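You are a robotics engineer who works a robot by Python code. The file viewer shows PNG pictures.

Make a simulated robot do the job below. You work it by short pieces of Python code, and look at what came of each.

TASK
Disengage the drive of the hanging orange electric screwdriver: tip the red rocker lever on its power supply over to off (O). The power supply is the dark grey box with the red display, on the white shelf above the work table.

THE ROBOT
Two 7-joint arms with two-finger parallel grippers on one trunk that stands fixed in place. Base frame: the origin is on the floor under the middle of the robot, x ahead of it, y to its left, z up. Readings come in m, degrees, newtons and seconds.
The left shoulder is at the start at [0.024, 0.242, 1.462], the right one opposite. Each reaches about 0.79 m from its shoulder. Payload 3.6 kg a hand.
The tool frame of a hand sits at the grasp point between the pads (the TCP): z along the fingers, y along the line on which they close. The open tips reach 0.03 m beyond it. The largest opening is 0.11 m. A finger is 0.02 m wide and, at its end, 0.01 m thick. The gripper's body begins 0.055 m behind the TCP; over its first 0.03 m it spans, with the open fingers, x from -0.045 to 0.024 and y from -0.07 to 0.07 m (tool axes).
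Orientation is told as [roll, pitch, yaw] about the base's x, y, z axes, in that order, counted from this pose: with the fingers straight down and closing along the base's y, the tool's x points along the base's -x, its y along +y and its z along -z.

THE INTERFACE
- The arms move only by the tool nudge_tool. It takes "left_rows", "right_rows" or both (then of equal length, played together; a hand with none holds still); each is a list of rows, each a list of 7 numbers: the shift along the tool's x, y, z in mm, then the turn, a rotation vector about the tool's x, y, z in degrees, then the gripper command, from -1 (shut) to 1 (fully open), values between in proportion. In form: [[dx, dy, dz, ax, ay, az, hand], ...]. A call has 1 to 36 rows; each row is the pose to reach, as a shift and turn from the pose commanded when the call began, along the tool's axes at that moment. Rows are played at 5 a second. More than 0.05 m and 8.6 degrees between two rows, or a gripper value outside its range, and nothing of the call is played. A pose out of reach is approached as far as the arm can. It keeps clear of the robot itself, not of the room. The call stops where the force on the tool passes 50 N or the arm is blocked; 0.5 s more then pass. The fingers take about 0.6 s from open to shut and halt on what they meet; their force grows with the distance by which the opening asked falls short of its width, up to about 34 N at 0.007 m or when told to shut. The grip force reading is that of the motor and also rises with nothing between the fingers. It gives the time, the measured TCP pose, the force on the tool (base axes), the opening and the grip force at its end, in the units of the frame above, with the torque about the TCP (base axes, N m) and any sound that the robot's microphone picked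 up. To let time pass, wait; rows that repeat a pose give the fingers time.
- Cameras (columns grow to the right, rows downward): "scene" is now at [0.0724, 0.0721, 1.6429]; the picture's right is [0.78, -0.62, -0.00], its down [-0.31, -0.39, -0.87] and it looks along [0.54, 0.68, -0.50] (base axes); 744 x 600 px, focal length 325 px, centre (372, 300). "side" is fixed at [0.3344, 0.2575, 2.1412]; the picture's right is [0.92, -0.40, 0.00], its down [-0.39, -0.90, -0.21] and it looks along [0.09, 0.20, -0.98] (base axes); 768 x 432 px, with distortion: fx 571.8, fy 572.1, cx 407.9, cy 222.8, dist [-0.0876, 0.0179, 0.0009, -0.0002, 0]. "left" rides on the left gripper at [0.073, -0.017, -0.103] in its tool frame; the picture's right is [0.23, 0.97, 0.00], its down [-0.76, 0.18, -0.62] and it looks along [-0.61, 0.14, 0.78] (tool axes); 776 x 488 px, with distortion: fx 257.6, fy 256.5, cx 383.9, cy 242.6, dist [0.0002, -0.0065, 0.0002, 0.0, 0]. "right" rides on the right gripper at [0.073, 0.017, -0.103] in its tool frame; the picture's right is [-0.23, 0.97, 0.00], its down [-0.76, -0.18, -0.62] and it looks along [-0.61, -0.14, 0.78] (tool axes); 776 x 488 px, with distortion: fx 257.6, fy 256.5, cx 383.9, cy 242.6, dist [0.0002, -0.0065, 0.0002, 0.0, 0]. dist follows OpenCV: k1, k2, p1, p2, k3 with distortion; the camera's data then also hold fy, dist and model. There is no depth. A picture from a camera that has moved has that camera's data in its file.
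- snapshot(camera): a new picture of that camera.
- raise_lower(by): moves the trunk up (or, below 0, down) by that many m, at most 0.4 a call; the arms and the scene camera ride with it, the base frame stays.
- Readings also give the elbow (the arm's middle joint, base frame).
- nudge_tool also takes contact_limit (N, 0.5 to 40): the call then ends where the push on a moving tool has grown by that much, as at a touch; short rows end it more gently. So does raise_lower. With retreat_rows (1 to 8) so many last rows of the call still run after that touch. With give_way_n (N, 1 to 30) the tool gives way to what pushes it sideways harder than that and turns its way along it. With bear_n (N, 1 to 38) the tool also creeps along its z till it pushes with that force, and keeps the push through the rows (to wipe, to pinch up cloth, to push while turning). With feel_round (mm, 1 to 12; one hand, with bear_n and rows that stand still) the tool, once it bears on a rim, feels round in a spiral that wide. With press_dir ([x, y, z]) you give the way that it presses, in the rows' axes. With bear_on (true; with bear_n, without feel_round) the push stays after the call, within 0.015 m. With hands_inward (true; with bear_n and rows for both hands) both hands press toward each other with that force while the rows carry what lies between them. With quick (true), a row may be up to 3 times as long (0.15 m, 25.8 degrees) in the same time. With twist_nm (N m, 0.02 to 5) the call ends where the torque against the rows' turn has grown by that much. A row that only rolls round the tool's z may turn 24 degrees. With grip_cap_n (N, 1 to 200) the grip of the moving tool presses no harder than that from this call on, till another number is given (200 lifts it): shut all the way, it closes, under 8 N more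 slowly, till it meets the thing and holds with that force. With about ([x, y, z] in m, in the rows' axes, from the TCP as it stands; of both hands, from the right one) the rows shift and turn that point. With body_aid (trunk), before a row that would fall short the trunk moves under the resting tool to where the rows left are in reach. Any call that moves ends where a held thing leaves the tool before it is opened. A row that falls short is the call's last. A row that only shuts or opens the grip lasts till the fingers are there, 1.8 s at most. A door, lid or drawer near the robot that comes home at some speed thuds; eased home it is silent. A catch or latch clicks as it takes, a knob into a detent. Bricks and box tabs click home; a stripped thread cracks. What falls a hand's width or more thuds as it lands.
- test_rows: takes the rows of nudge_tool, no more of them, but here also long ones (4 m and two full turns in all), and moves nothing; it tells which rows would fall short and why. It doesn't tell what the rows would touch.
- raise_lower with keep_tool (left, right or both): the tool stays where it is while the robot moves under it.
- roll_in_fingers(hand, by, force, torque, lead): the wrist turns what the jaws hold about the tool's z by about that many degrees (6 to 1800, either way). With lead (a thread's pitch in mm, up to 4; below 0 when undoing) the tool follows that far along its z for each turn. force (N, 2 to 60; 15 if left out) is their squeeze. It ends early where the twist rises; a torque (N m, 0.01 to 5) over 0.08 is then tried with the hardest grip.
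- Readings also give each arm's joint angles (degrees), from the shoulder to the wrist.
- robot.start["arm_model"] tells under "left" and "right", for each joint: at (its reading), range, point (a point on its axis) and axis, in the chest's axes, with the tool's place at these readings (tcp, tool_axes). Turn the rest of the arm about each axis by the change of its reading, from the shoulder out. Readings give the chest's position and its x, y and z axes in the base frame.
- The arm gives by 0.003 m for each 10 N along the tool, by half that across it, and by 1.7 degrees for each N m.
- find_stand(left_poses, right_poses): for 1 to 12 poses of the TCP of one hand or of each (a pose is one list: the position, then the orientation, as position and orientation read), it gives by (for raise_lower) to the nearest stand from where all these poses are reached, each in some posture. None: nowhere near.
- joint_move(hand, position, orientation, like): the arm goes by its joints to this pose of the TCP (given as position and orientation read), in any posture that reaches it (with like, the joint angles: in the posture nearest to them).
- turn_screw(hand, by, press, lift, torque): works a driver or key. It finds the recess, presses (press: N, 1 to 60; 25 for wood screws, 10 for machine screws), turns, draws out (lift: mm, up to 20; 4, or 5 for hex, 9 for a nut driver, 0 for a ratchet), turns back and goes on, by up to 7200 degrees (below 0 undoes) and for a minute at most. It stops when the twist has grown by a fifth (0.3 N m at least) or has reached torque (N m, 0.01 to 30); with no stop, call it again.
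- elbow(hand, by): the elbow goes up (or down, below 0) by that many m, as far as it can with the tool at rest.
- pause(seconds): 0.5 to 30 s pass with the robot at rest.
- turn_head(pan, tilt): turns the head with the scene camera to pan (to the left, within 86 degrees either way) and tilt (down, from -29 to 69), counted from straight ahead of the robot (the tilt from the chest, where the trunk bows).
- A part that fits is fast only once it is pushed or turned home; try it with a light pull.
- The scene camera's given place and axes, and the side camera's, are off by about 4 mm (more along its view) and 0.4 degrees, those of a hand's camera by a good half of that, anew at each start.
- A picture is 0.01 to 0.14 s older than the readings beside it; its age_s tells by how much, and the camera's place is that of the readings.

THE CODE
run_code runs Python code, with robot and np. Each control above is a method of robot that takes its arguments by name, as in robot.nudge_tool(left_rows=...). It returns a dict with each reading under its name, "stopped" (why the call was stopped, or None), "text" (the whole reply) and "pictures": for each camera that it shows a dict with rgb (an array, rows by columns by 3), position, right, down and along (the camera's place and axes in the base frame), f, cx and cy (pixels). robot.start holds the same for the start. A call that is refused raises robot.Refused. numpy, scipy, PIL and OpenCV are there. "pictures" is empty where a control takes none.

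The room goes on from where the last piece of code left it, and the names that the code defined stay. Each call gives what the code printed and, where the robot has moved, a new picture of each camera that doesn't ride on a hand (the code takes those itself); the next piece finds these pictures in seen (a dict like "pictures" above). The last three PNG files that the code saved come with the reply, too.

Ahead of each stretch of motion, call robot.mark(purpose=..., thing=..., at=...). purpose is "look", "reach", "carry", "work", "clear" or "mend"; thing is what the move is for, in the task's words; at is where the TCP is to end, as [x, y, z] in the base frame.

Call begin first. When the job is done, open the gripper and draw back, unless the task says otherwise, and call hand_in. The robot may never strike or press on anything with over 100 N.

Request:
begin()

```text
The code runs in /workdir/runs/start0.
time: 0.0
left_position: [0.3403, 0.4505, 1.4862]
left_orientation: [0.0, 0.0, 0.0]
left_contact_force: [-0.2, 0.4, 1.5]
left_torque: [0.0, -0.01, -0.02]
left_width: 0.11
left_gripper_force: 0.0
left_joint angles: [0.4, 127.1, 8.4, 98.9, 163.9, -111.0, 48.2]
left_elbow: [0.0553, 0.488, 1.6539]
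right_position: [0.412, 0.0019, 1.4757]
right_orientation: [0.0, 0.1, -0.1]
right_contact_force: [-0.7, 0.5, -0.2]
right_torque: [-0.01, 0.0, 0.01]
right_width: 0.1099
right_gripper_force: 0.1
right_joint angles: [124.6, 8.0, -98.9, 78.6, -94.1, 114.4, -148.8]
right_elbow: [0.2846, -0.2561, 1.6318]
trunk travel left (down, up): [-0.575, 0.188]
chest position: [0.0028, 0.0006, 1.4612]
chest axes: [[0.9999, 0.0, -0.0107], [0.0, 1.0, -0.0002], [0.0107, 0.0002, 0.9999]]
head pan, tilt: [51.5, 29.8]
at 0 s; pictures: scene, side
```

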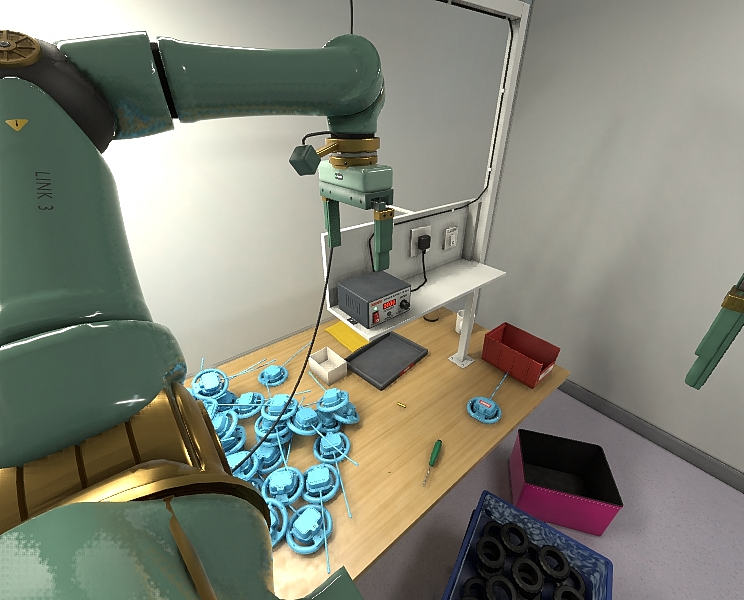

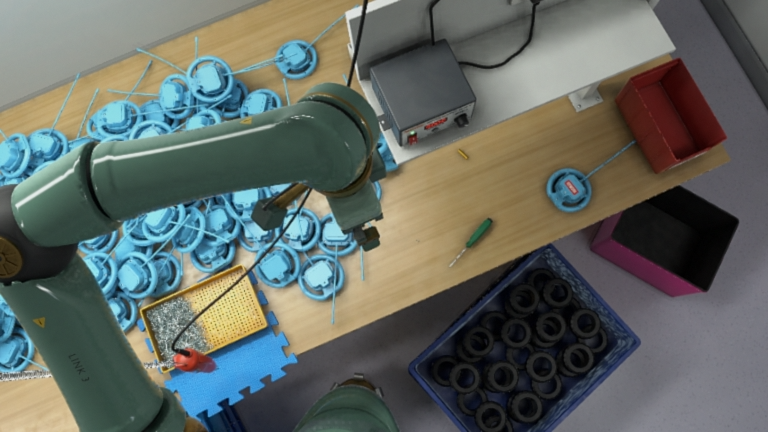

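```python
from PIL import Image
import cv2
S=robot.start
print(S.keys())
for k,v in S['pictures'].items():
    print(k,{a:b for a,b in v.items() if a!='rgb'})
print(S['arm_model'])
def crop(p,box,name,s=8):
    im=Image.fromarray(p['rgb']).crop(box)
    im=im.resize((im.width*s,im.height*s),Image.BICUBIC); im.save(name)
crop(S['pictures']['scene'],(320,250,440,350),'a.png')
crop(S['pictures']['side'],(360,30,490,170),'b.png',7)
l=robot.snapshot(camera='left')
print(l.keys())
Image.fromarray(l['pictures']['left']['rgb']).save('c.png')
print({a:b for a,b in l['pictures']['left'].items() if a!='rgb'})
```

```text
dict_keys(['stopped', 'text', 'time', 'left_position', 'left_orientation', 'left_contact_force', 'left_torque', 'left_width', 'left_gripper_force', 'left_joint angles', 'left_elbow', 'right_position', 'right_orientation', 'right_contact_force', 'right_torque', 'right_width', 'right_gripper_force', 'right_joint angles', 'right_elbow', 'trunk travel left (down, up)', 'chest position', 'chest axes', 'head pan, tilt', 'pictures', 'arm_model'])
scene {'position': array([0.0724, 0.0721, 1.6429]), 'right': array([ 7.825e-01, -6.227e-01, -1.000e-04]), 'down': array([-0.3094, -0.3887, -0.8679]), 'along': array([ 0.5404,  0.6791, -0.4968]), 'f': 324.6, 'cx': 372.0, 'cy': 300.0, 'age_s': 0.054}
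right {'position': array([0.3376, 0.0203, 1.5799]), 'right': array([ 2.273e-01,  9.738e-01, -2.000e-04]), 'down': array([ 0.7615, -0.1777,  0.6234]), 'along': array([ 0.6071, -0.1419, -0.7819]), 'f': 257.6, 'cx': 383.9, 'cy': 242.6, 'fy': 256.5, 'dist': array([ 0.0002, -0.0065,  0.0002,  0.    ,  0.    ]), 'model': 'radial', 'age_s': 0.03}
left {'position': array([0.2672, 0.4344, 1.5888]), 'right': array([-0.2276,  0.9738,  0.0015]), 'down': array([0.7608, 0.1769, 0.6243]), 'along': array([ 0.6076,  0.1432, -0.7812]), 'f': 257.6, 'cx': 383.9, 'cy': 242.6, 'fy': 256.5, 'dist': array([ 0.0002, -0.0065,  0.0002,  0.    ,  0.    ]), 'model': 'radial', 'age_s': 0.021}
side {'position': array([0.3344, 0.2575, 2.1412]), 'right': array([ 0.9161, -0.4009,  0.    ]), 'down': array([-0.3917, -0.8951, -0.2129]), 'along': array([ 0.0854,  0.1951, -0.9771]), 'f': 571.8, 'cx': 407.9, 'cy': 222.8, 'fy': 572.1, 'dist': array([-0.0876,  0.0179,  0.0009, -0.0002,  0.    ]), 'model': 'radial', 'age_s': 0.115}
{'left': {'at': [0.43, 127.1, 8.39, 98.89, 163.86, -110.98, 48.21], 'range': [[-66.0, 170.0], [-23.0, 147.0], [-147.0, 147.0], [2.0, 144.0], [-164.0, 164.0], [-164.0, 164.0], [-172.0, 172.0]], 'point': [[0.0195, 0.1734, 0.0003], [0.0195, 0.2414, 0.0003], [0.0191, 0.3161, 0.0568], [0.0468, 0.4877, 0.1922], [0.1412, 0.4909, 0.2128], [0.3326, 0.4497, 0.2186], [0.3332, 0.4497, 0.1636]], 'axis': [[0.0, -1.0, -0.0002], [1.0, 0.0, 0.0078], [0.0047, -0.7975, -0.6033], [0.1521, 0.5969, -0.7878], [-0.9772, 0.2102, -0.0293], [-0.6509, -0.5777, 0.4925], [-0.0114, -0.0004, 0.9999]], 'slides': [False, False, False, False, False, False, False], 'tcp': [0.3348, 0.4498, 0.0286], 'tool_axes': [[-0.9999, -0.0006, -0.0114], [-0.0006, 1.0, 0.0004], [0.0114, 0.0004, -0.9999]]}, 'right': {'at': [124.61, 7.99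, -98.86, 78.63, -94.1, 114.36, -148.82], 'range': [[-66.0, 170.0], [-23.0, 147.0], [-147.0, 147.0], [2.0, 144.0], [-164.0, 164.0], [-164.0, 164.0], [-172.0, 172.0]], 'point': [[0.0195, -0.174, 0.0002], [0.0195, -0.242, 0.0002], [0.0958, -0.255, 0.0529], [0.2796, -0.2569, 0.1744], [0.3347, -0.1806, 0.1966], [0.4046, 0.0019, 0.209], [0.4052, 0.0019, 0.154]], 'axis': [[0.0, -1.0, -0.0002], [0.5682, 0.0002, -0.8229], [0.8149, -0.1392, 0.5627], [-0.5438, 0.1524, 0.8252], [0.3573, 0.9318, 0.0633], [-0.4435, 0.7411, -0.5042], [0.01, 0.0007, -1.0]], 'slides': [False, False, False, False, False, False, False], 'tcp': [0.4065, 0.002, 0.019], 'tool_axes': [[-1.0, -0.0002, -0.01], [-0.0003, 1.0, 0.0007], [0.01, 0.0007, -1.0]]}}
dict_keys(['stopped', 'text', 'taken', 'pictures'])
{'position': array([0.2672, 0.4344, 1.5888]), 'right': array([-0.2276,  0.9738,  0.0015]), 'down': array([0.7608, 0.1769, 0.6243]), 'along': array([ 0.6076,  0.1432, -0.7812]), 'f': 257.6, 'cx': 383.9, 'cy': 242.6, 'fy': 256.5, 'dist': array([ 0.0002, -0.0065,  0.0002,  0.    ,  0.    ]), 'model': 'radial', 'age_s': 0.021}
at 0 s; pictures: a.png, b.png, c.png
```

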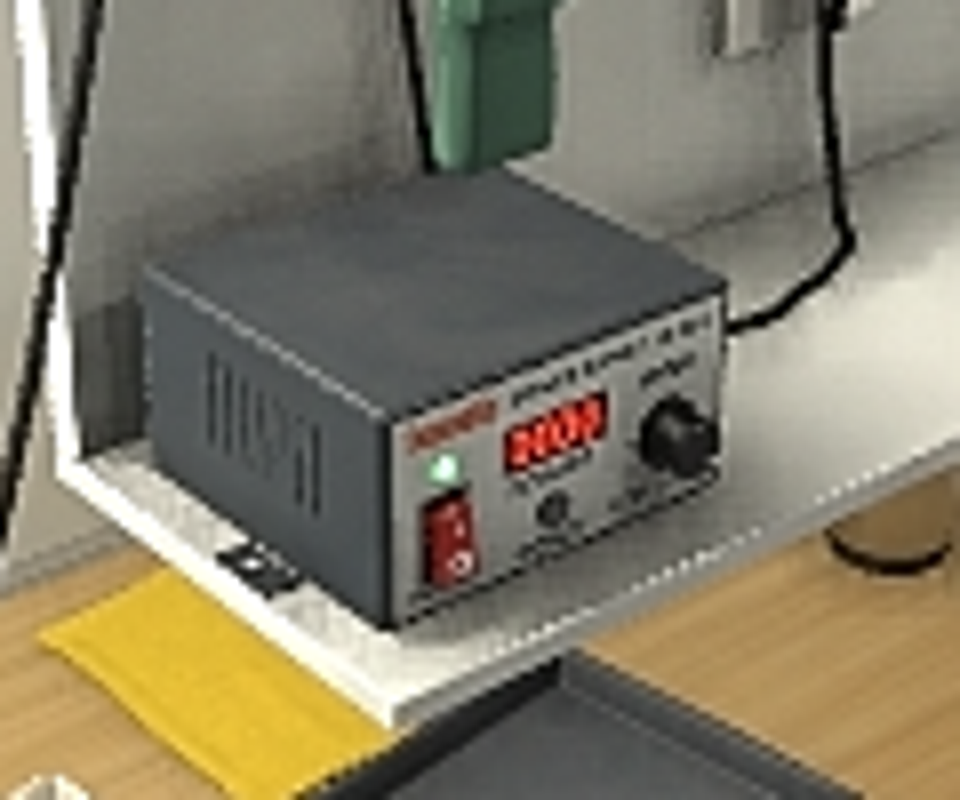

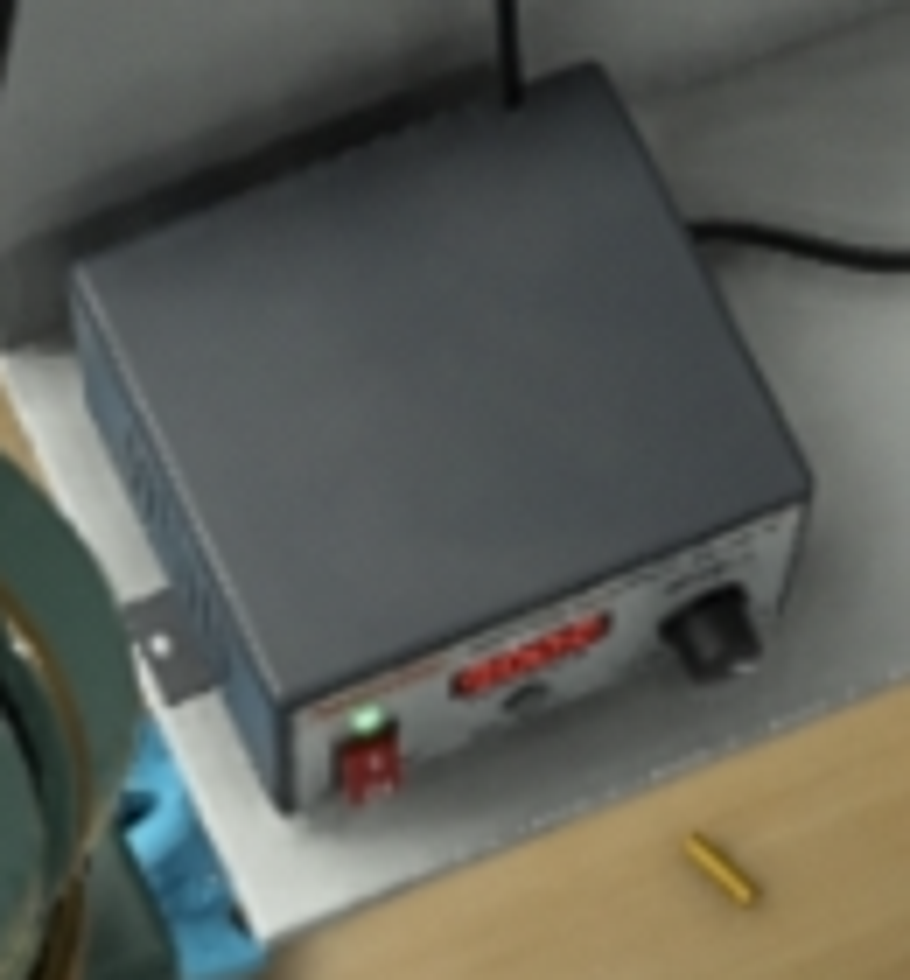

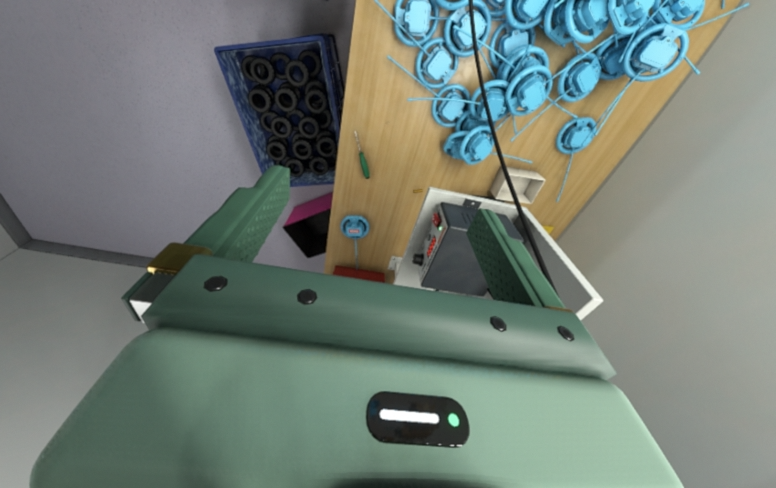

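```python
def ray(p,uv):
    K=np.array([[p['f'],0,p['cx']],[0,p.get('fy',p['f']),p['cy']],[0,0,1.]])
    d=np.array(p.get('dist',np.zeros(5)),float)
    x=cv2.undistortPoints(np.array([[uv]],float),K,d)[0,0]
    v=p['right']*x[0]+p['down']*x[1]+p['along']
    return np.array(p['position']),v/np.linalg.norm(v)
def proj(p,X):
    K=np.array([[p['f'],0,p['cx']],[0,p.get('fy',p['f']),p['cy']],[0,0,1.]])
    d=np.array(p.get('dist',np.zeros(5)),float)
    X=np.atleast_2d(X)-p['position']
    c=np.stack([X@p['right'],X@p['down'],X@p['along']],1)
    return cv2.projectPoints(c,np.zeros(3),np.zeros(3),K,d)[0][:,0]
def tri(*obs):
    A=np.zeros((3,3));b=np.zeros(3);R=[]
    for p,uv in obs:
        o,v=ray(p,uv);M=np.eye(3)-np.outer(v,v);A+=M;b+=M@o;R.append((M,o))
    X=np.linalg.solve(A,b)
    return X,[round(1000*np.linalg.norm(M@(X-o)),1) for M,o in R]
sc=S['pictures']['scene'];sd=S['pictures']['side'];lf=l['pictures']['left']
a=lambda x,y:(320+x/8-.5,250+y/8-.5)
b=lambda x,y:(360+x/7-.5,30+y/7-.5)
pts={'TFL':((388,420),(283,703)),'TFR':((727,283),(810,483)),'TBL':((146,265),(76,266)),'BFL':((390,630),(286,812)),'led':((443,467),(368,718)),'O':((460,565),(376,789)),'shelfc':((392,712),(265,945)),'disp':((555,432),(531,657))}
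np.set_printoptions(precision=4,suppress=True)
for k,(u,v) in pts.items(): print(k,*tri((sc,a(*u)),(sd,b(*v))))
crop(lf,(400,170,520,310),'c.png',7)
Image.fromarray(sc['rgb']).resize((1488,1200),Image.BICUBIC).save('a.png')
Image.fromarray(sd['rgb']).resize((1536,864),Image.BICUBIC).save('b.png')
```

```text
TFL [0.4605 0.5757 1.2739] [np.float64(0.8), np.float64(0.8)]
TFR [0.5954 0.5769 1.2739] [np.float64(0.7), np.float64(0.7)]
TBL [0.4589 0.6966 1.2758] [np.float64(0.3), np.float64(0.3)]
BFL [0.4602 0.5752 1.2023] [np.float64(1.0), np.float64(1.0)]
led [0.4797 0.5729 1.2523] [np.float64(0.2), np.float64(0.2)]
O [0.4795 0.5655 1.2223] [np.float64(0.4), np.float64(0.4)]
shelfc [0.4415 0.5483 1.1962] [np.float64(0.3), np.float64(0.3)]
disp [0.5223 0.5726 1.2487] [np.float64(0.1), np.float64(0.1)]
at 0 s; pictures: c.png, a.png, b.png
```

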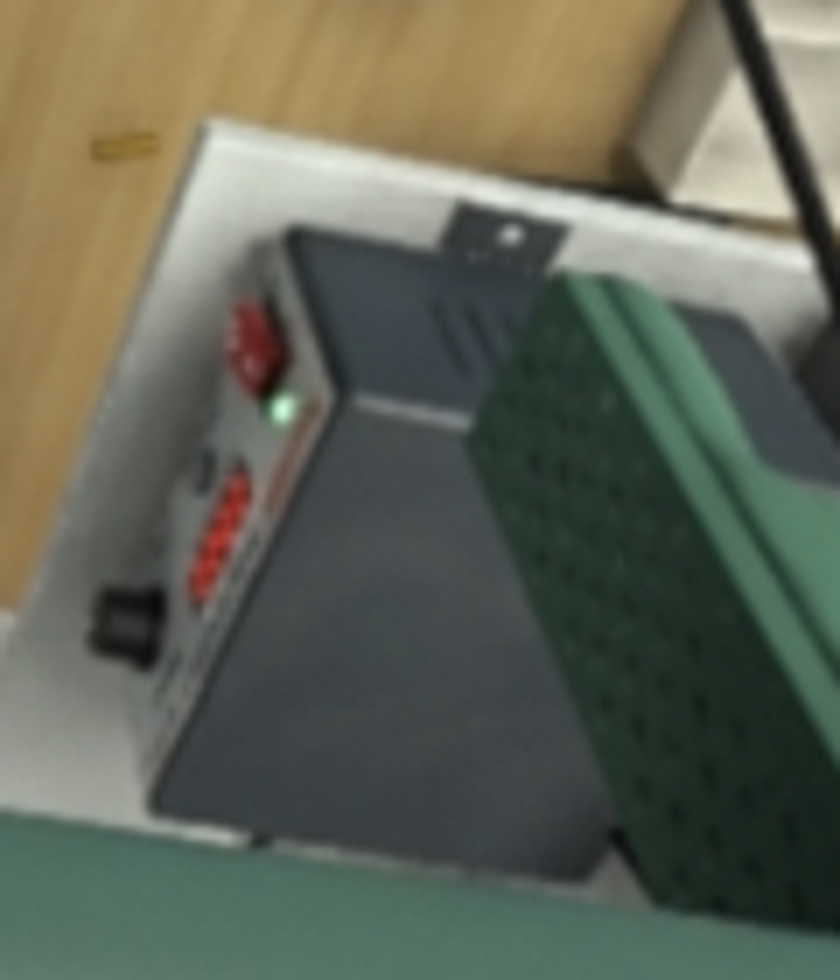

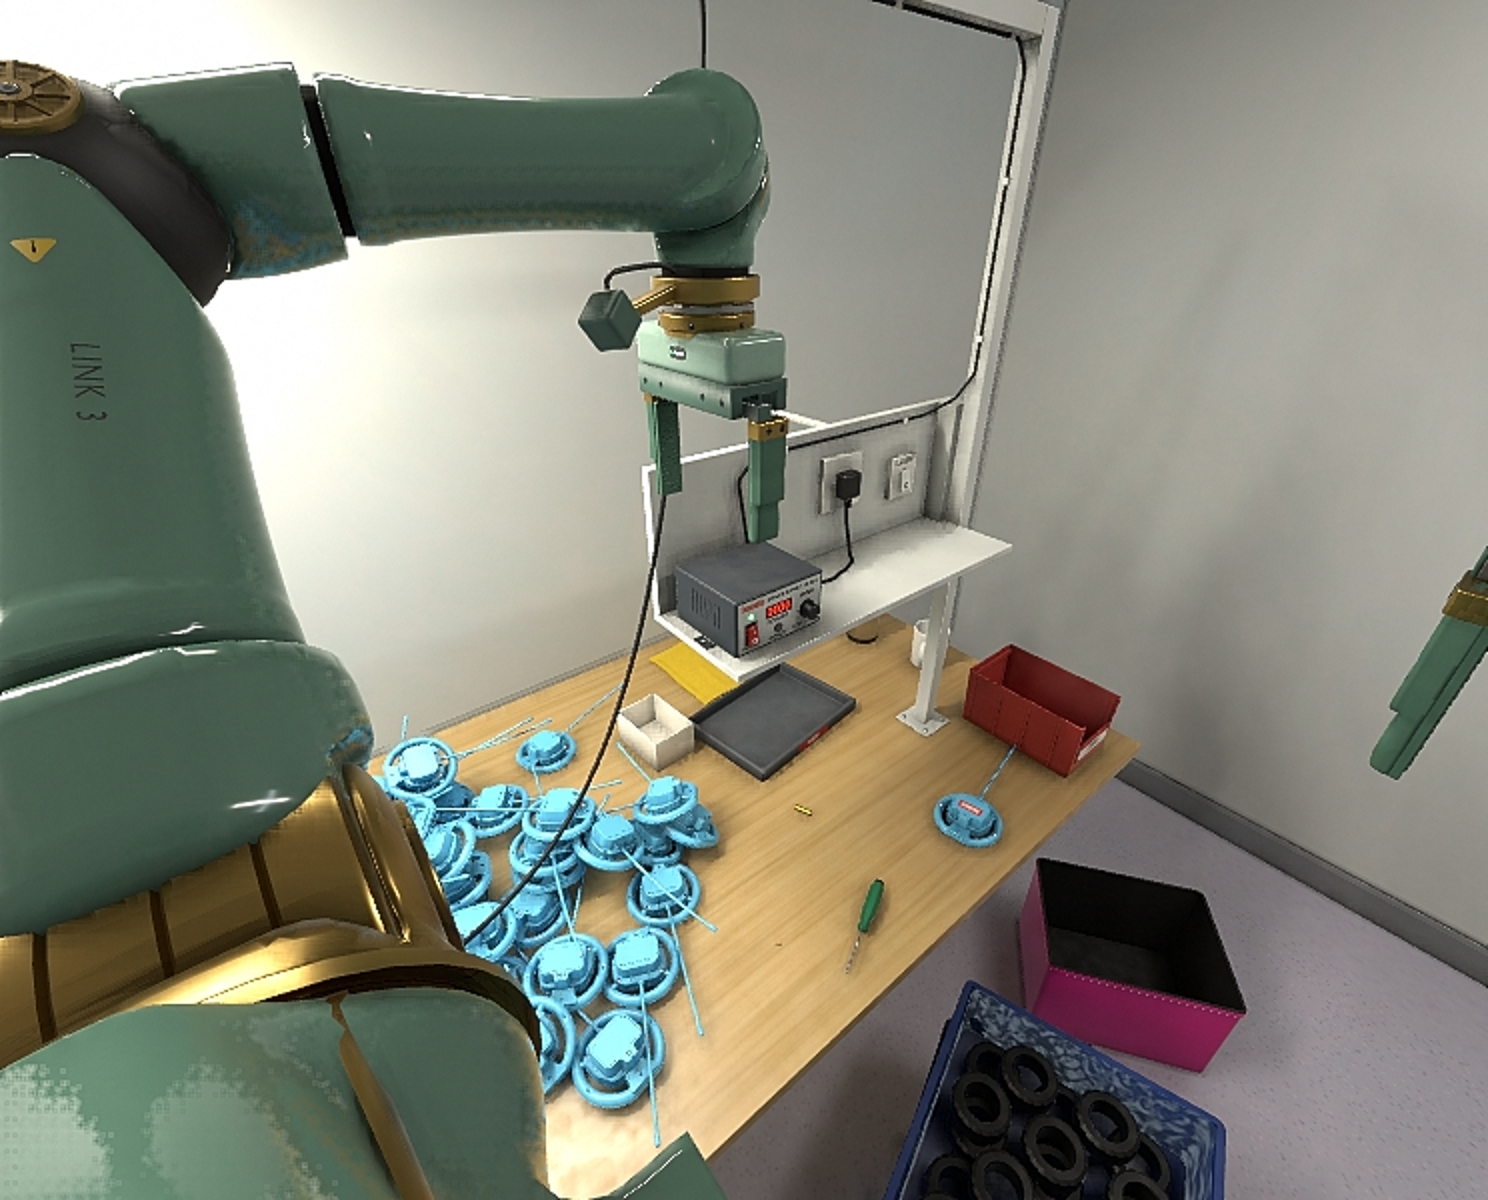

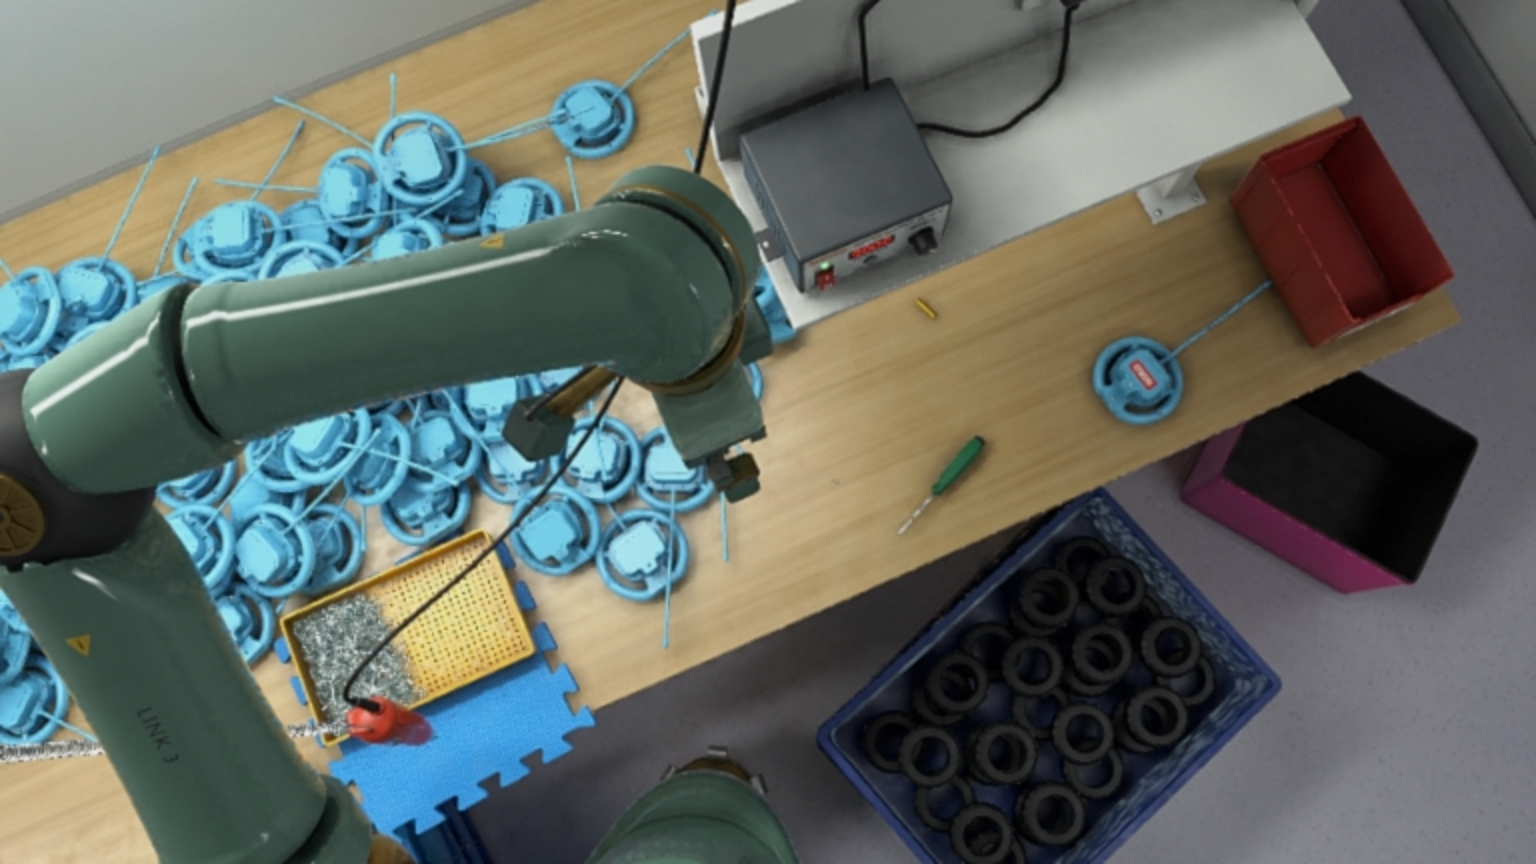

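```python
from scipy.interpolate import interp1d
csc=np.array([(464,940),(510,895),(560,835),(595,770),(620,700),(650,580),(663,495),(685,300),(703,60),(703,0)])/2
csd=np.array([(347,697),(355,675),(380,648),(430,603),(480,558),(560,468),(620,378),(665,275),(698,170),(715,90),(732,0)])/2
def dense(c,n=400):
    t=np.r_[0,np.cumsum(np.linalg.norm(np.diff(c,axis=0),axis=1))]
    return interp1d(t,c,axis=0)(np.linspace(0,t[-1],n))
cab=[]
for u in csc:
    best=min(((tri((sc,u),(sd,v))) for v in dense(csd,200)),key=lambda r:r[1][0])
    print(u,best,proj(lf,best[0])); cab.append(best[0])
for k,(u,v,w) in {'TFL':((388,420),(283,703),(340,397)),'led':((443,467),(368,718),(283,408)),'shelfc':((392,712),(265,945),(207,122)),'BFL':((390,630),(286,812),(290,230)),'TFR':((727,283),(810,483),(152,808))}.items():
    X,_=tri((sc,a(*u)),(sd,b(*v)))
    w=(400+w[0]/7-.5,170+w[1]/7-.5)
    print(k,X,proj(lf,X),w,tri((sc,a(*u)),(sd,b(*v)),(lf,w)))
```

```text
[232. 470.] (array([0.0952, 0.4866, 1.113 ]), [np.float64(0.0), np.float64(0.0)]) [[ 464.4277 -133.2544]]
[255.  447.5] (array([0.1435, 0.5126, 1.1032]), [np.float64(0.3), np.float64(0.3)]) [[467.0785 -64.0647]]
[280.  417.5] (array([0.2098, 0.548 , 1.1032]), [np.float64(0.1), np.float64(0.1)]) [[471.17    11.6829]]
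[297.5 385. ] (array([0.2687, 0.5777, 1.1347]), [np.float64(0.1), np.float64(0.1)]) [[478.533   67.8252]]
[310. 350.] (array([0.3203, 0.6052, 1.1876]), [np.float64(0.1), np.float64(0.1)]) [[490.7267 118.1051]]
[325. 290.] (array([0.4   , 0.6582, 1.2903]), [np.float64(0.0), np.float64(0.0)]) [[523.283  208.6896]]
[331.5 247.5] (array([0.3846, 0.5914, 1.4171]), [np.float64(0.0), np.float64(0.0)]) [[526.1318 253.7481]]
[342.5 150. ] (array([0.3308, 0.4584, 1.6025]), [np.float64(0.0), np.float64(0.0)]) [[450.2367 694.6693]]
[351.5  30. ] (array([0.3011, 0.3905, 1.7117]), [np.float64(0.0), np.float64(0.0)]) [[539.3882 -48.8561]]
[351.5   0. ] (array([0.2936, 0.3788, 1.7298]), [np.float64(0.1), np.float64(0.1)]) [[533.5988  -1.6909]]
TFL [0.4605 0.5757 1.2739] [[446.4143 226.2072]] (448.07142857142856, 226.21428571428572) (array([0.4607, 0.577 , 1.2732]), [np.float64(1.5), np.float64(0.8), np.float64(1.4)])
led [0.4797 0.5729 1.2523] [[437.6809 227.7201]] (439.92857142857144, 227.78571428571428) (array([0.4801, 0.5749, 1.251 ]), [np.float64(0.7), np.float64(1.6), np.float64(2.0)])
shelfc [0.4415 0.5483 1.1962] [[426.3609 187.375 ]] (429.07142857142856, 186.92857142857142) (array([0.4417, 0.5508, 1.194 ]), [np.float64(1.1), np.float64(2.0), np.float64(2.6)])
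BFL [0.4602 0.5752 1.2023] [[438.2016 201.9794]] (440.92857142857144, 202.35714285714286) (array([0.4608, 0.5779, 1.2006]), [np.float64(2.1), np.float64(1.7), np.float64(2.7)])
TFR [0.5954 0.5769 1.2739] [[419.0704 285.7207]] (421.2142857142857, 284.92857142857144) (array([0.5961, 0.5792, 1.2718]), [np.float64(2.1), np.float64(1.0), np.float64(2.3)])
at 0 s; pictures: none, as the robot has not moved
```

```python
from scipy.spatial.transform import Rotation as Rot, Slerp
R0=np.diag([-1.,1,-1])
def Rof(o): return Rot.from_euler('xyz',o,degrees=True).as_matrix()@R0
def mkrows(p0,Ra,poses,g=1):
    rows=[]
    for p,R in poses:
        rows.append([*(Ra.T@(p-p0)*1000),*Rot.from_matrix(Ra.T@R).as_rotvec(degrees=True),g])
    return [[float(x) for x in r] for r in rows]
tipL=np.array([0,-0.06,0.03])
p0=np.array(S['left_position']);Ra=Rof(S['left_orientation'])
Rg=Rof([78,0,0])
tip_pre=np.array([0.480,0.525,1.222])
pg=tip_pre-Rg@tipL
print(pg,Rg)
N=18
sl=Slerp([0,1],Rot.from_matrix([Ra,Rg]))
poses=[]
for i in range(1,N+1):
    t=i/N; s=t*t*(3-2*t)
    poses.append((p0+(pg-p0)*s,sl(s).as_matrix()))
rows=mkrows(p0,Ra,poses)
r=robot.test_rows(left_rows=rows);print(r)
for p,R in poses[::2]: print(p,p+R@tipL,p+R@np.array([0,.06,.03]),p-R[:,2]*.19)
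# screwdriver
for z in (1.05,1.1,1.15,1.2,1.25):
    o,v=ray(sd,(180,359));print(o+v*(z-o[2])/v[2])
crop(lf,(200,140,320,280),'a.png',7)
crop(sc,(315,190,405,280),'b.png',10)
crop(sc,(362,300,392,335),'c.png',25)
```

```text
[0.48   0.5081 1.2869] [[-1.      0.      0.    ]
 [ 0.      0.2079  0.9781]
 [ 0.      0.9781 -0.2079]]
{'stopped': None, 'text': 'left hand would fall short: row 17, 18 (row 17: joint 1, 2 at its end (1 is at the shoulder); short by 0.007 m and 2.0 degrees; another posture of the arm reaches the last pose; with body_aid the robot looks for a place from which the rows are in reach)', 'left hand would fall short': 'row 17, 18 (row 17: joint 1, 2 at its end (1 is at the shoulder); short by 0.007 m and 2.0 degrees; another posture of the arm reaches the last pose; with body_aid the robot looks for a place from which the rows are in reach)', 'pictures': {}}
[0.3415 0.451  1.4844] [0.3415 0.3914 1.4537] [0.3415 0.5114 1.4552] [0.3415 0.4487 1.6744]
[0.3506 0.4548 1.4714] [0.3506 0.3981 1.4356] [0.3506 0.5175 1.4476] [0.3506 0.4356 1.6605]
[0.3666 0.4614 1.4486] [0.3666 0.411  1.4044] [0.3666 0.527  1.4348] [0.3666 0.4131 1.6324]
[0.3872 0.4699 1.4192] [0.3872 0.4293 1.3658] [0.3872 0.5369 1.4188] [0.3872 0.3859 1.5897]
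[0.4102 0.4793 1.3866] [0.4102 0.4516 1.3255] [0.4102 0.5448 1.401 ] [0.4102 0.3597 1.5342]
[0.4331 0.4888 1.3539] [0.4331 0.4752 1.2882] [0.4331 0.5494 1.3825] [0.4331 0.3395 1.4714]
[0.4537 0.4973 1.3245] [0.4537 0.4971 1.2574] [0.4537 0.551  1.3646] [0.4537 0.3275 1.4099]
[0.4697 0.5039 1.3017] [0.4697 0.5141 1.2354] [0.4697 0.5507 1.3497] [0.4697 0.3229 1.3597]
[0.4788 0.5076 1.2887] [0.4788 0.5237 1.2236] [0.4788 0.5501 1.3406] [0.4788 0.3223 1.3305]
[-0.0701  0.407   1.05  ]
[-0.0515  0.4002  1.1   ]
[-0.033   0.3933  1.15  ]
[-0.0145  0.3865  1.2   ]
[0.0041 0.3796 1.25  ]
at 0 s; pictures: scene, side, a.png, b.png, c.png
```

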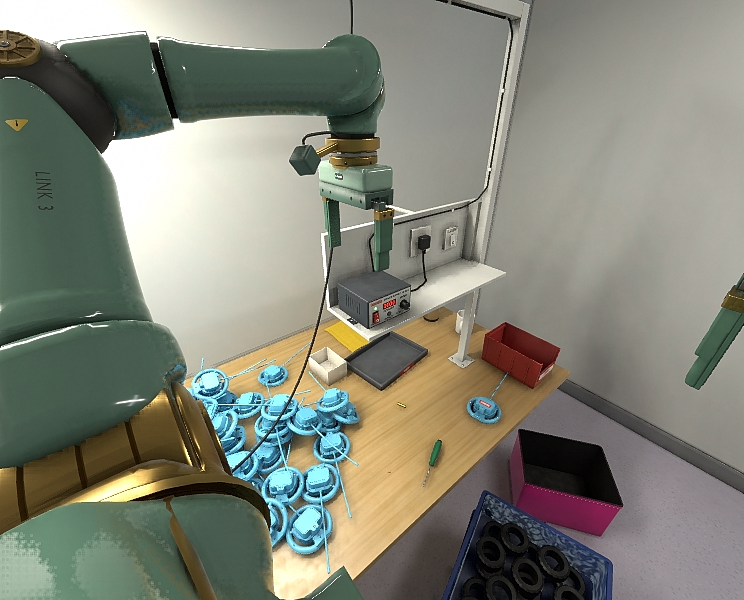

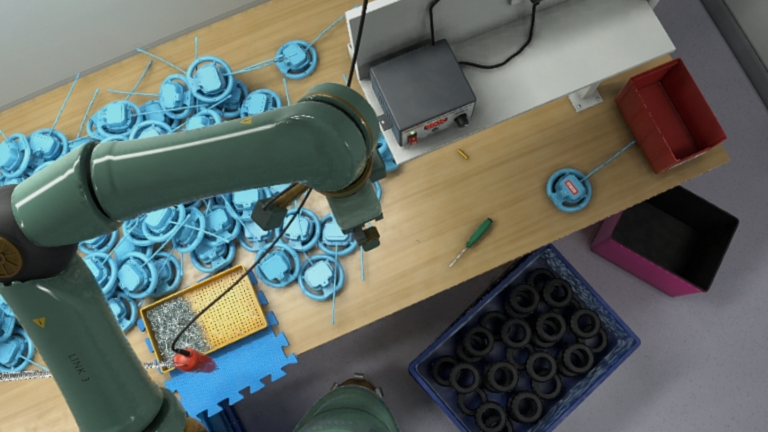

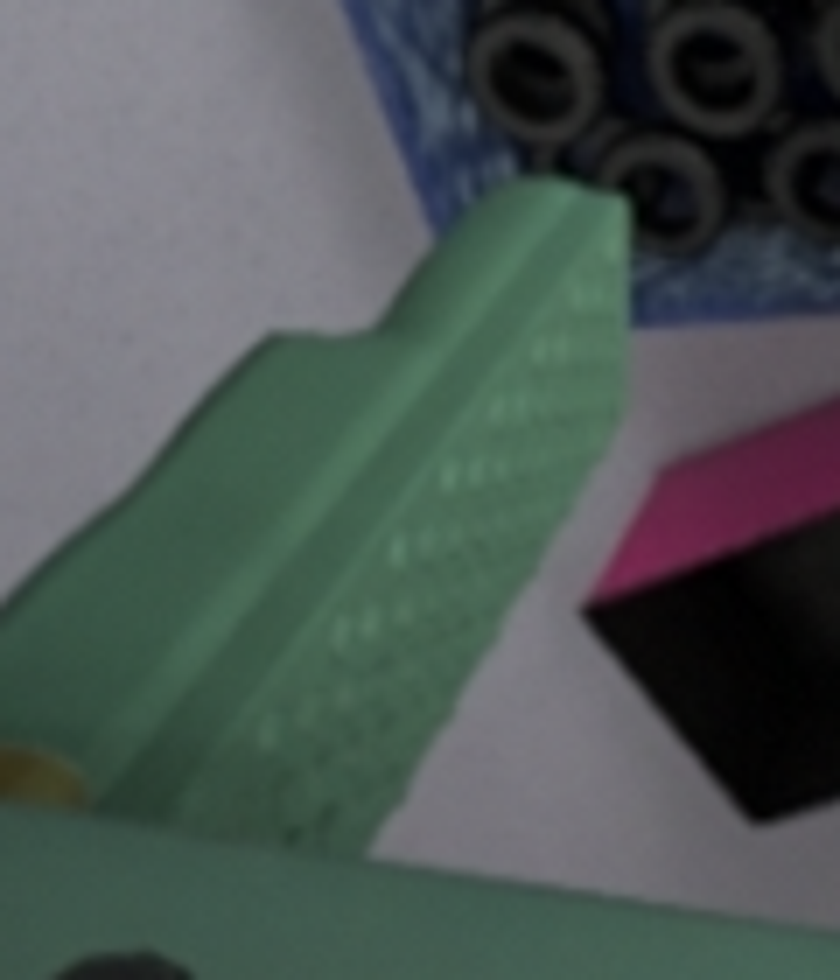

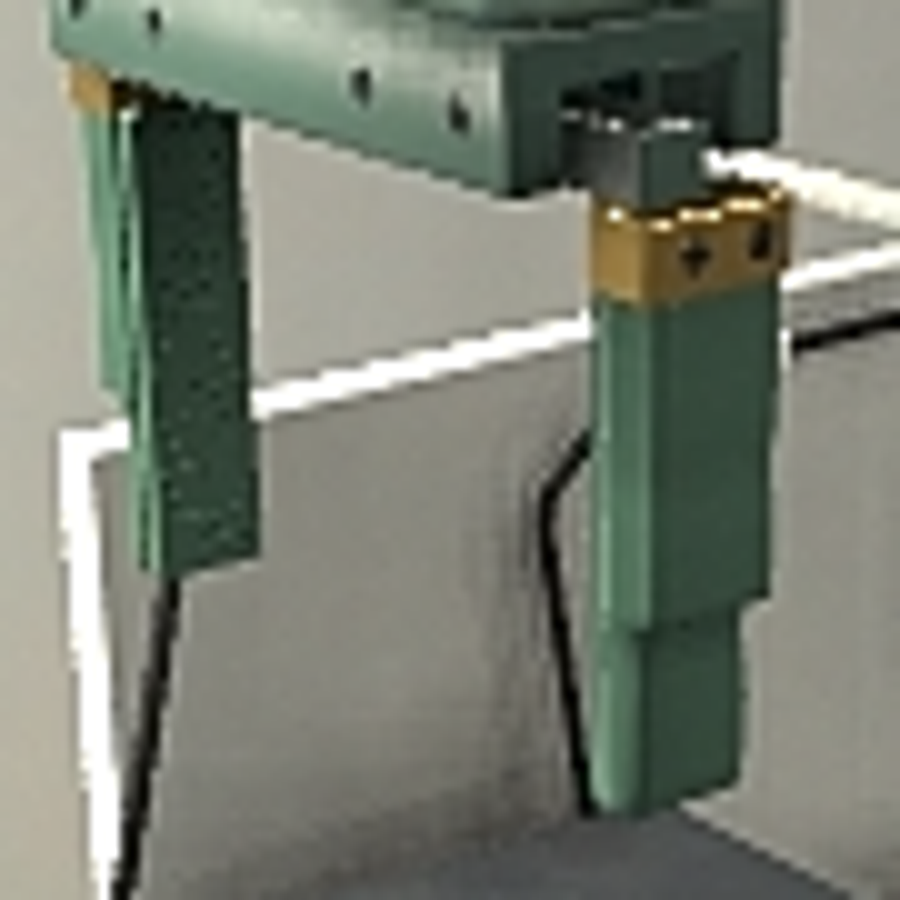

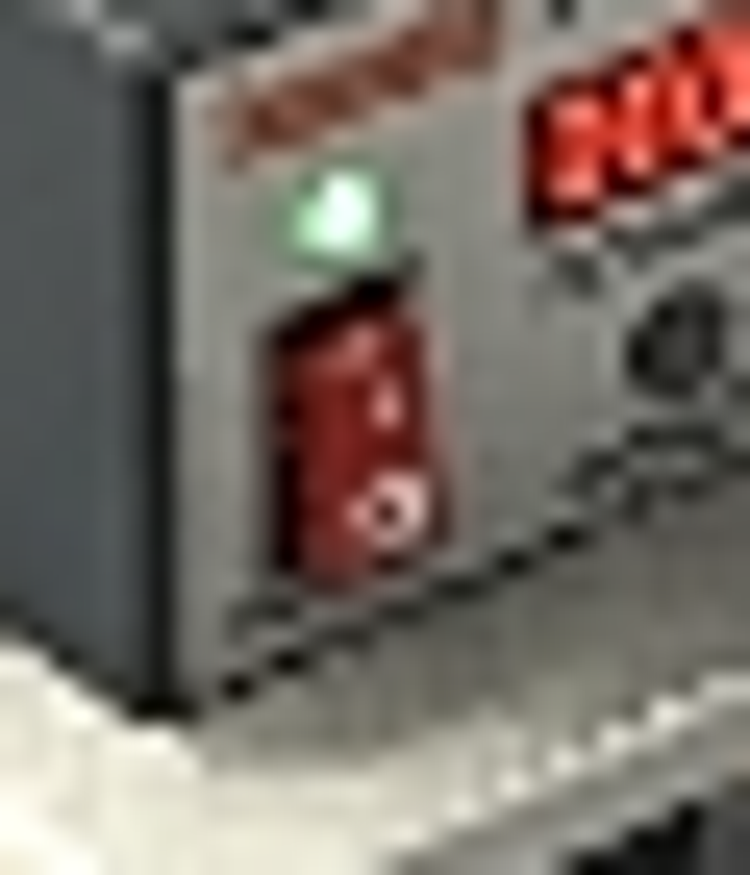

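```python
from scipy.optimize import least_squares
M=S['arm_model']['left']
q0=np.array(M['at']);rng=np.array(M['range']);P=np.array(M['point']);AX=np.array(M['axis']);AX/=np.linalg.norm(AX,axis=1)[:,None]
Cp=np.array(S['chest position']);CR=np.array(S['chest axes']).T
def fk(q,dz=0):
    R=np.eye(3);t=np.zeros(3);J=[]
    for i in range(7):
        J.append(R@P[i]+t)
        Ri=Rot.from_rotvec(AX[i]*np.radians(q[i]-q0[i])).as_matrix()
        t=t+R@(P[i]-Ri@P[i]);R=R@Ri
    p=R@np.array(M['tcp'])+t
    return Cp+[0,0,dz]+CR@p,CR@R@np.array(M['tool_axes']).T,np.array(J)@CR.T+Cp+[0,0,dz]
print(fk(q0))
def ik(p,R,qs,w=0.02,dz=0):
    def f(q):
        pp,RR,_=fk(q,dz)
        return np.r_[(pp-p)*1000,Rot.from_matrix(RR.T@R).as_rotvec(degrees=True)*3,w*(q-qs)]
    r=least_squares(f,np.clip(qs,rng[:,0]+.01,rng[:,1]-.01),bounds=(rng[:,0],rng[:,1]))
    return r.x,np.linalg.norm(r.fun[:6])
q=q0.copy()
for p,R in poses:
    q,e=ik(p,R,q);print(q.round(0),round(e,1),fk(q)[2][3])
def path(pg,Rg,N=18,p0=p0,Ra=Ra):
    sl=Slerp([0,1],Rot.from_matrix([Ra,Rg]));out=[]
    for i in range(1,N+1):
        t=i/N; s=t*t*(3-2*t)
        out.append((p0+(pg-p0)*s,sl(s).as_matrix()))
    return out
for roll in (78,70,60,50):
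  for yaw in (0,-10,-20,-30):
    Rg=Rof([roll,0,yaw]);pg=np.array([0.48,0.572,1.22])-Rg@tipL
    r=robot.test_rows(left_rows=mkrows(p0,Ra,path(pg,Rg)))
    print(roll,yaw,r['text'][:140])
```

```text
(array([0.3379, 0.4504, 1.4861]), array([[-0.9999, -0.0006,  0.0007],
       [-0.0006,  1.    ,  0.0002],
       [-0.0007,  0.0002, -0.9999]]), array([[0.0223, 0.174 , 1.4613],
       [0.0223, 0.242 , 1.4612],
       [0.0225, 0.3167, 1.5177],
       [0.0517, 0.4883, 1.6528],
       [0.1463, 0.4915, 1.6724],
       [0.3377, 0.4503, 1.6761],
       [0.3377, 0.4503, 1.6211]]))
[  -1.  127.    9.   99.  163. -111.   48.] 0.0 [0.0553 0.4872 1.6536]
[  -2.  128.    9.   99.  161. -109.   48.] 0.0 [0.0591 0.4861 1.6544]
[  -4.  128.   10.  100.  157. -108.   49.] 0.0 [0.0652 0.4841 1.6556]
[  -6.  129.   11.  101.  152. -106.   50.] 0.0 [0.0739 0.4809 1.6574]
[  -9.  130.   11.  103.  147. -103.   51.] 0.0 [0.0854 0.4763 1.6596]
[ -13.  132.   12.  104.  141. -101.   53.] 0.0 [0.0999 0.47   1.6618]
[-17. 134.  12. 105. 135. -98.  56.] 0.0 [0.1177 0.4614 1.6637]
[-22. 137.  13. 105. 129. -96.  60.] 0.0 [0.1387 0.4504 1.6643]
[-28. 140.  12. 105. 123. -95.  64.] 0.0 [0.1624 0.437  1.6627]
[-33. 144.  12. 104. 118. -94.  69.] 0.0 [0.1879 0.4215 1.6576]
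[-39. 147.  12. 102. 115. -95.  74.] 0.0 [0.2132 0.4069 1.6472]
[ -46.  147.   15.  100.  111. -101.   80.] 0.0 [0.2336 0.4057 1.625 ]
[ -52.  147.   18.   97.  109. -107.   85.] 0.0 [0.2507 0.4045 1.6015]
[ -58.  147.   21.   93.  107. -112.   89.] 0.0 [0.2641 0.4034 1.5784]
[ -63.  147.   23.   90.  105. -117.   92.] 0.0 [0.2738 0.4023 1.5575]
[ -66.  147.   25.   88.  104. -120.   94.] 1.9 [0.279  0.4018 1.5436]
[ -66.  147.   24.   88.  102. -119.   94.] 8.9 [0.2789 0.4021 1.5433]
[ -66.  147.   24.   89.  102. -119.   94.] 11.3 [0.2789 0.4022 1.5432]
78 0 left hand would fall short: row 18 (row 18: joint 1, 2 at its end (1 is at the shoulder); short by 0.004 m and 1.0 degrees; another posture 
78 -10 every row is in reach
78 -20 every row is in reach
78 -30 every row is in reach
70 0 every row is in reach
70 -10 every row is in reach
70 -20 every row is in reach
70 -30 every row is in reach
60 0 every row is in reach
60 -10 every row is in reach
60 -20 every row is in reach
60 -30 every row is in reach
50 0 every row is in reach
50 -10 every row is in reach
50 -20 every row is in reach
50 -30 every row is in reach
at 0 s; pictures: scene, side
```

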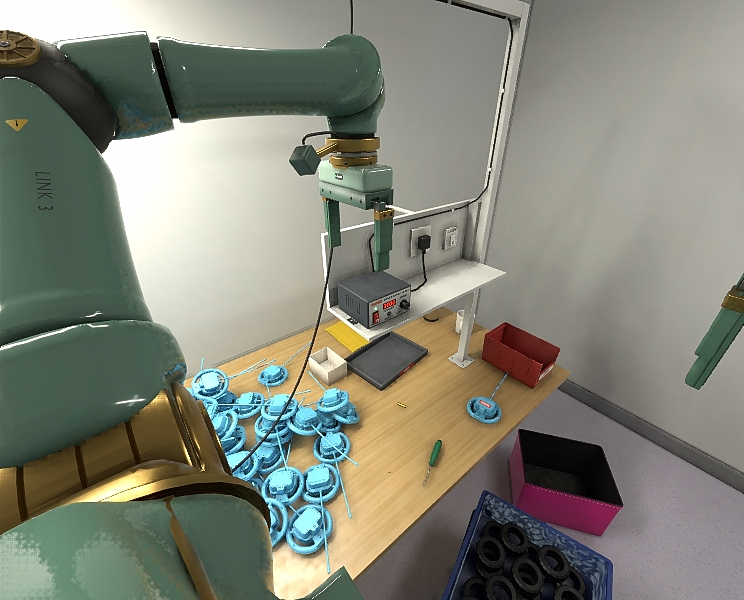

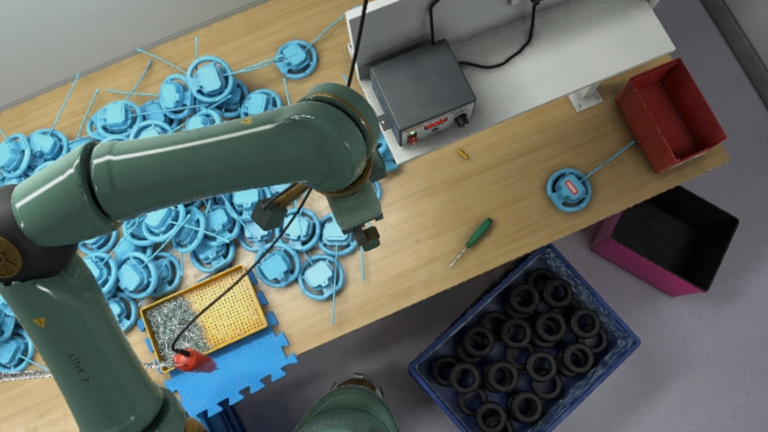

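```python
edge=np.array([0,-0.055,0.03])
Rg=Rof([68,0,0]);pg=np.array([0.480,0.533,1.223])-Rg@edge
rows=mkrows(p0,Ra,path(pg,Rg,16))
t=robot.test_rows(left_rows=rows);print(t['text'])
d=np.diff(np.array([[0]*7]+rows),axis=0);print(np.linalg.norm(d[:,:3],axis=1).max(),np.linalg.norm(d[:,3:6],axis=1).max())
if 'every row' in t['text']:
    robot.mark(purpose='reach',thing='red rocker lever on the power supply',at=[float(x) for x in pg])
    r=robot.nudge_tool(left_rows=rows)
    print(r['text'])
    l1=robot.snapshot(camera='left')['pictures']['left']
    Image.fromarray(l1['rgb']).resize((1552,976),Image.BICUBIC).save('a.png')
```

```text
every row is in reach
23.881549366651246 6.341796875000007
time: 4.1
left_position: [0.4791, 0.5268, 1.2845]
left_orientation: [67.9, -0.2, 0.1]
left_contact_force: [-0.5, -0.1, -0.4]
left_torque: [0.0, 0.05, 0.0]
left_width: 0.11
left_gripper_force: 0.0
left_joint angles: [-65.7, 142.4, 27.0, 85.8, 100.2, -112.5, 85.4]
left_elbow: [0.2655, 0.4222, 1.5415]
right_position: [0.4121, 0.0017, 1.4753]
right_orientation: [0.0, 0.1, -0.1]
right_contact_force: [0.3, 0.2, -0.2]
right_torque: [-0.03, 0.06, 0.0]
right_width: 0.1099
right_gripper_force: 0.0
right_joint angles: [124.4, 8.1, -98.9, 78.9, -94.2, 114.1, -148.6]
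right_elbow: [0.2869, -0.2551, 1.6346]
left joints allow a turn about the tool's z of: [250.0, -80.0]
trunk travel left (down, up): [-0.575, 0.188]
chest position: [0.0039, 0.0005, 1.4631]
chest axes: [[0.9999, 0.0, -0.0105], [0.0, 1.0, -0.0002], [0.0105, 0.0002, 0.9999]]
head pan, tilt: [51.5, 29.8]
at 4 s; pictures: scene, side, a.png
```

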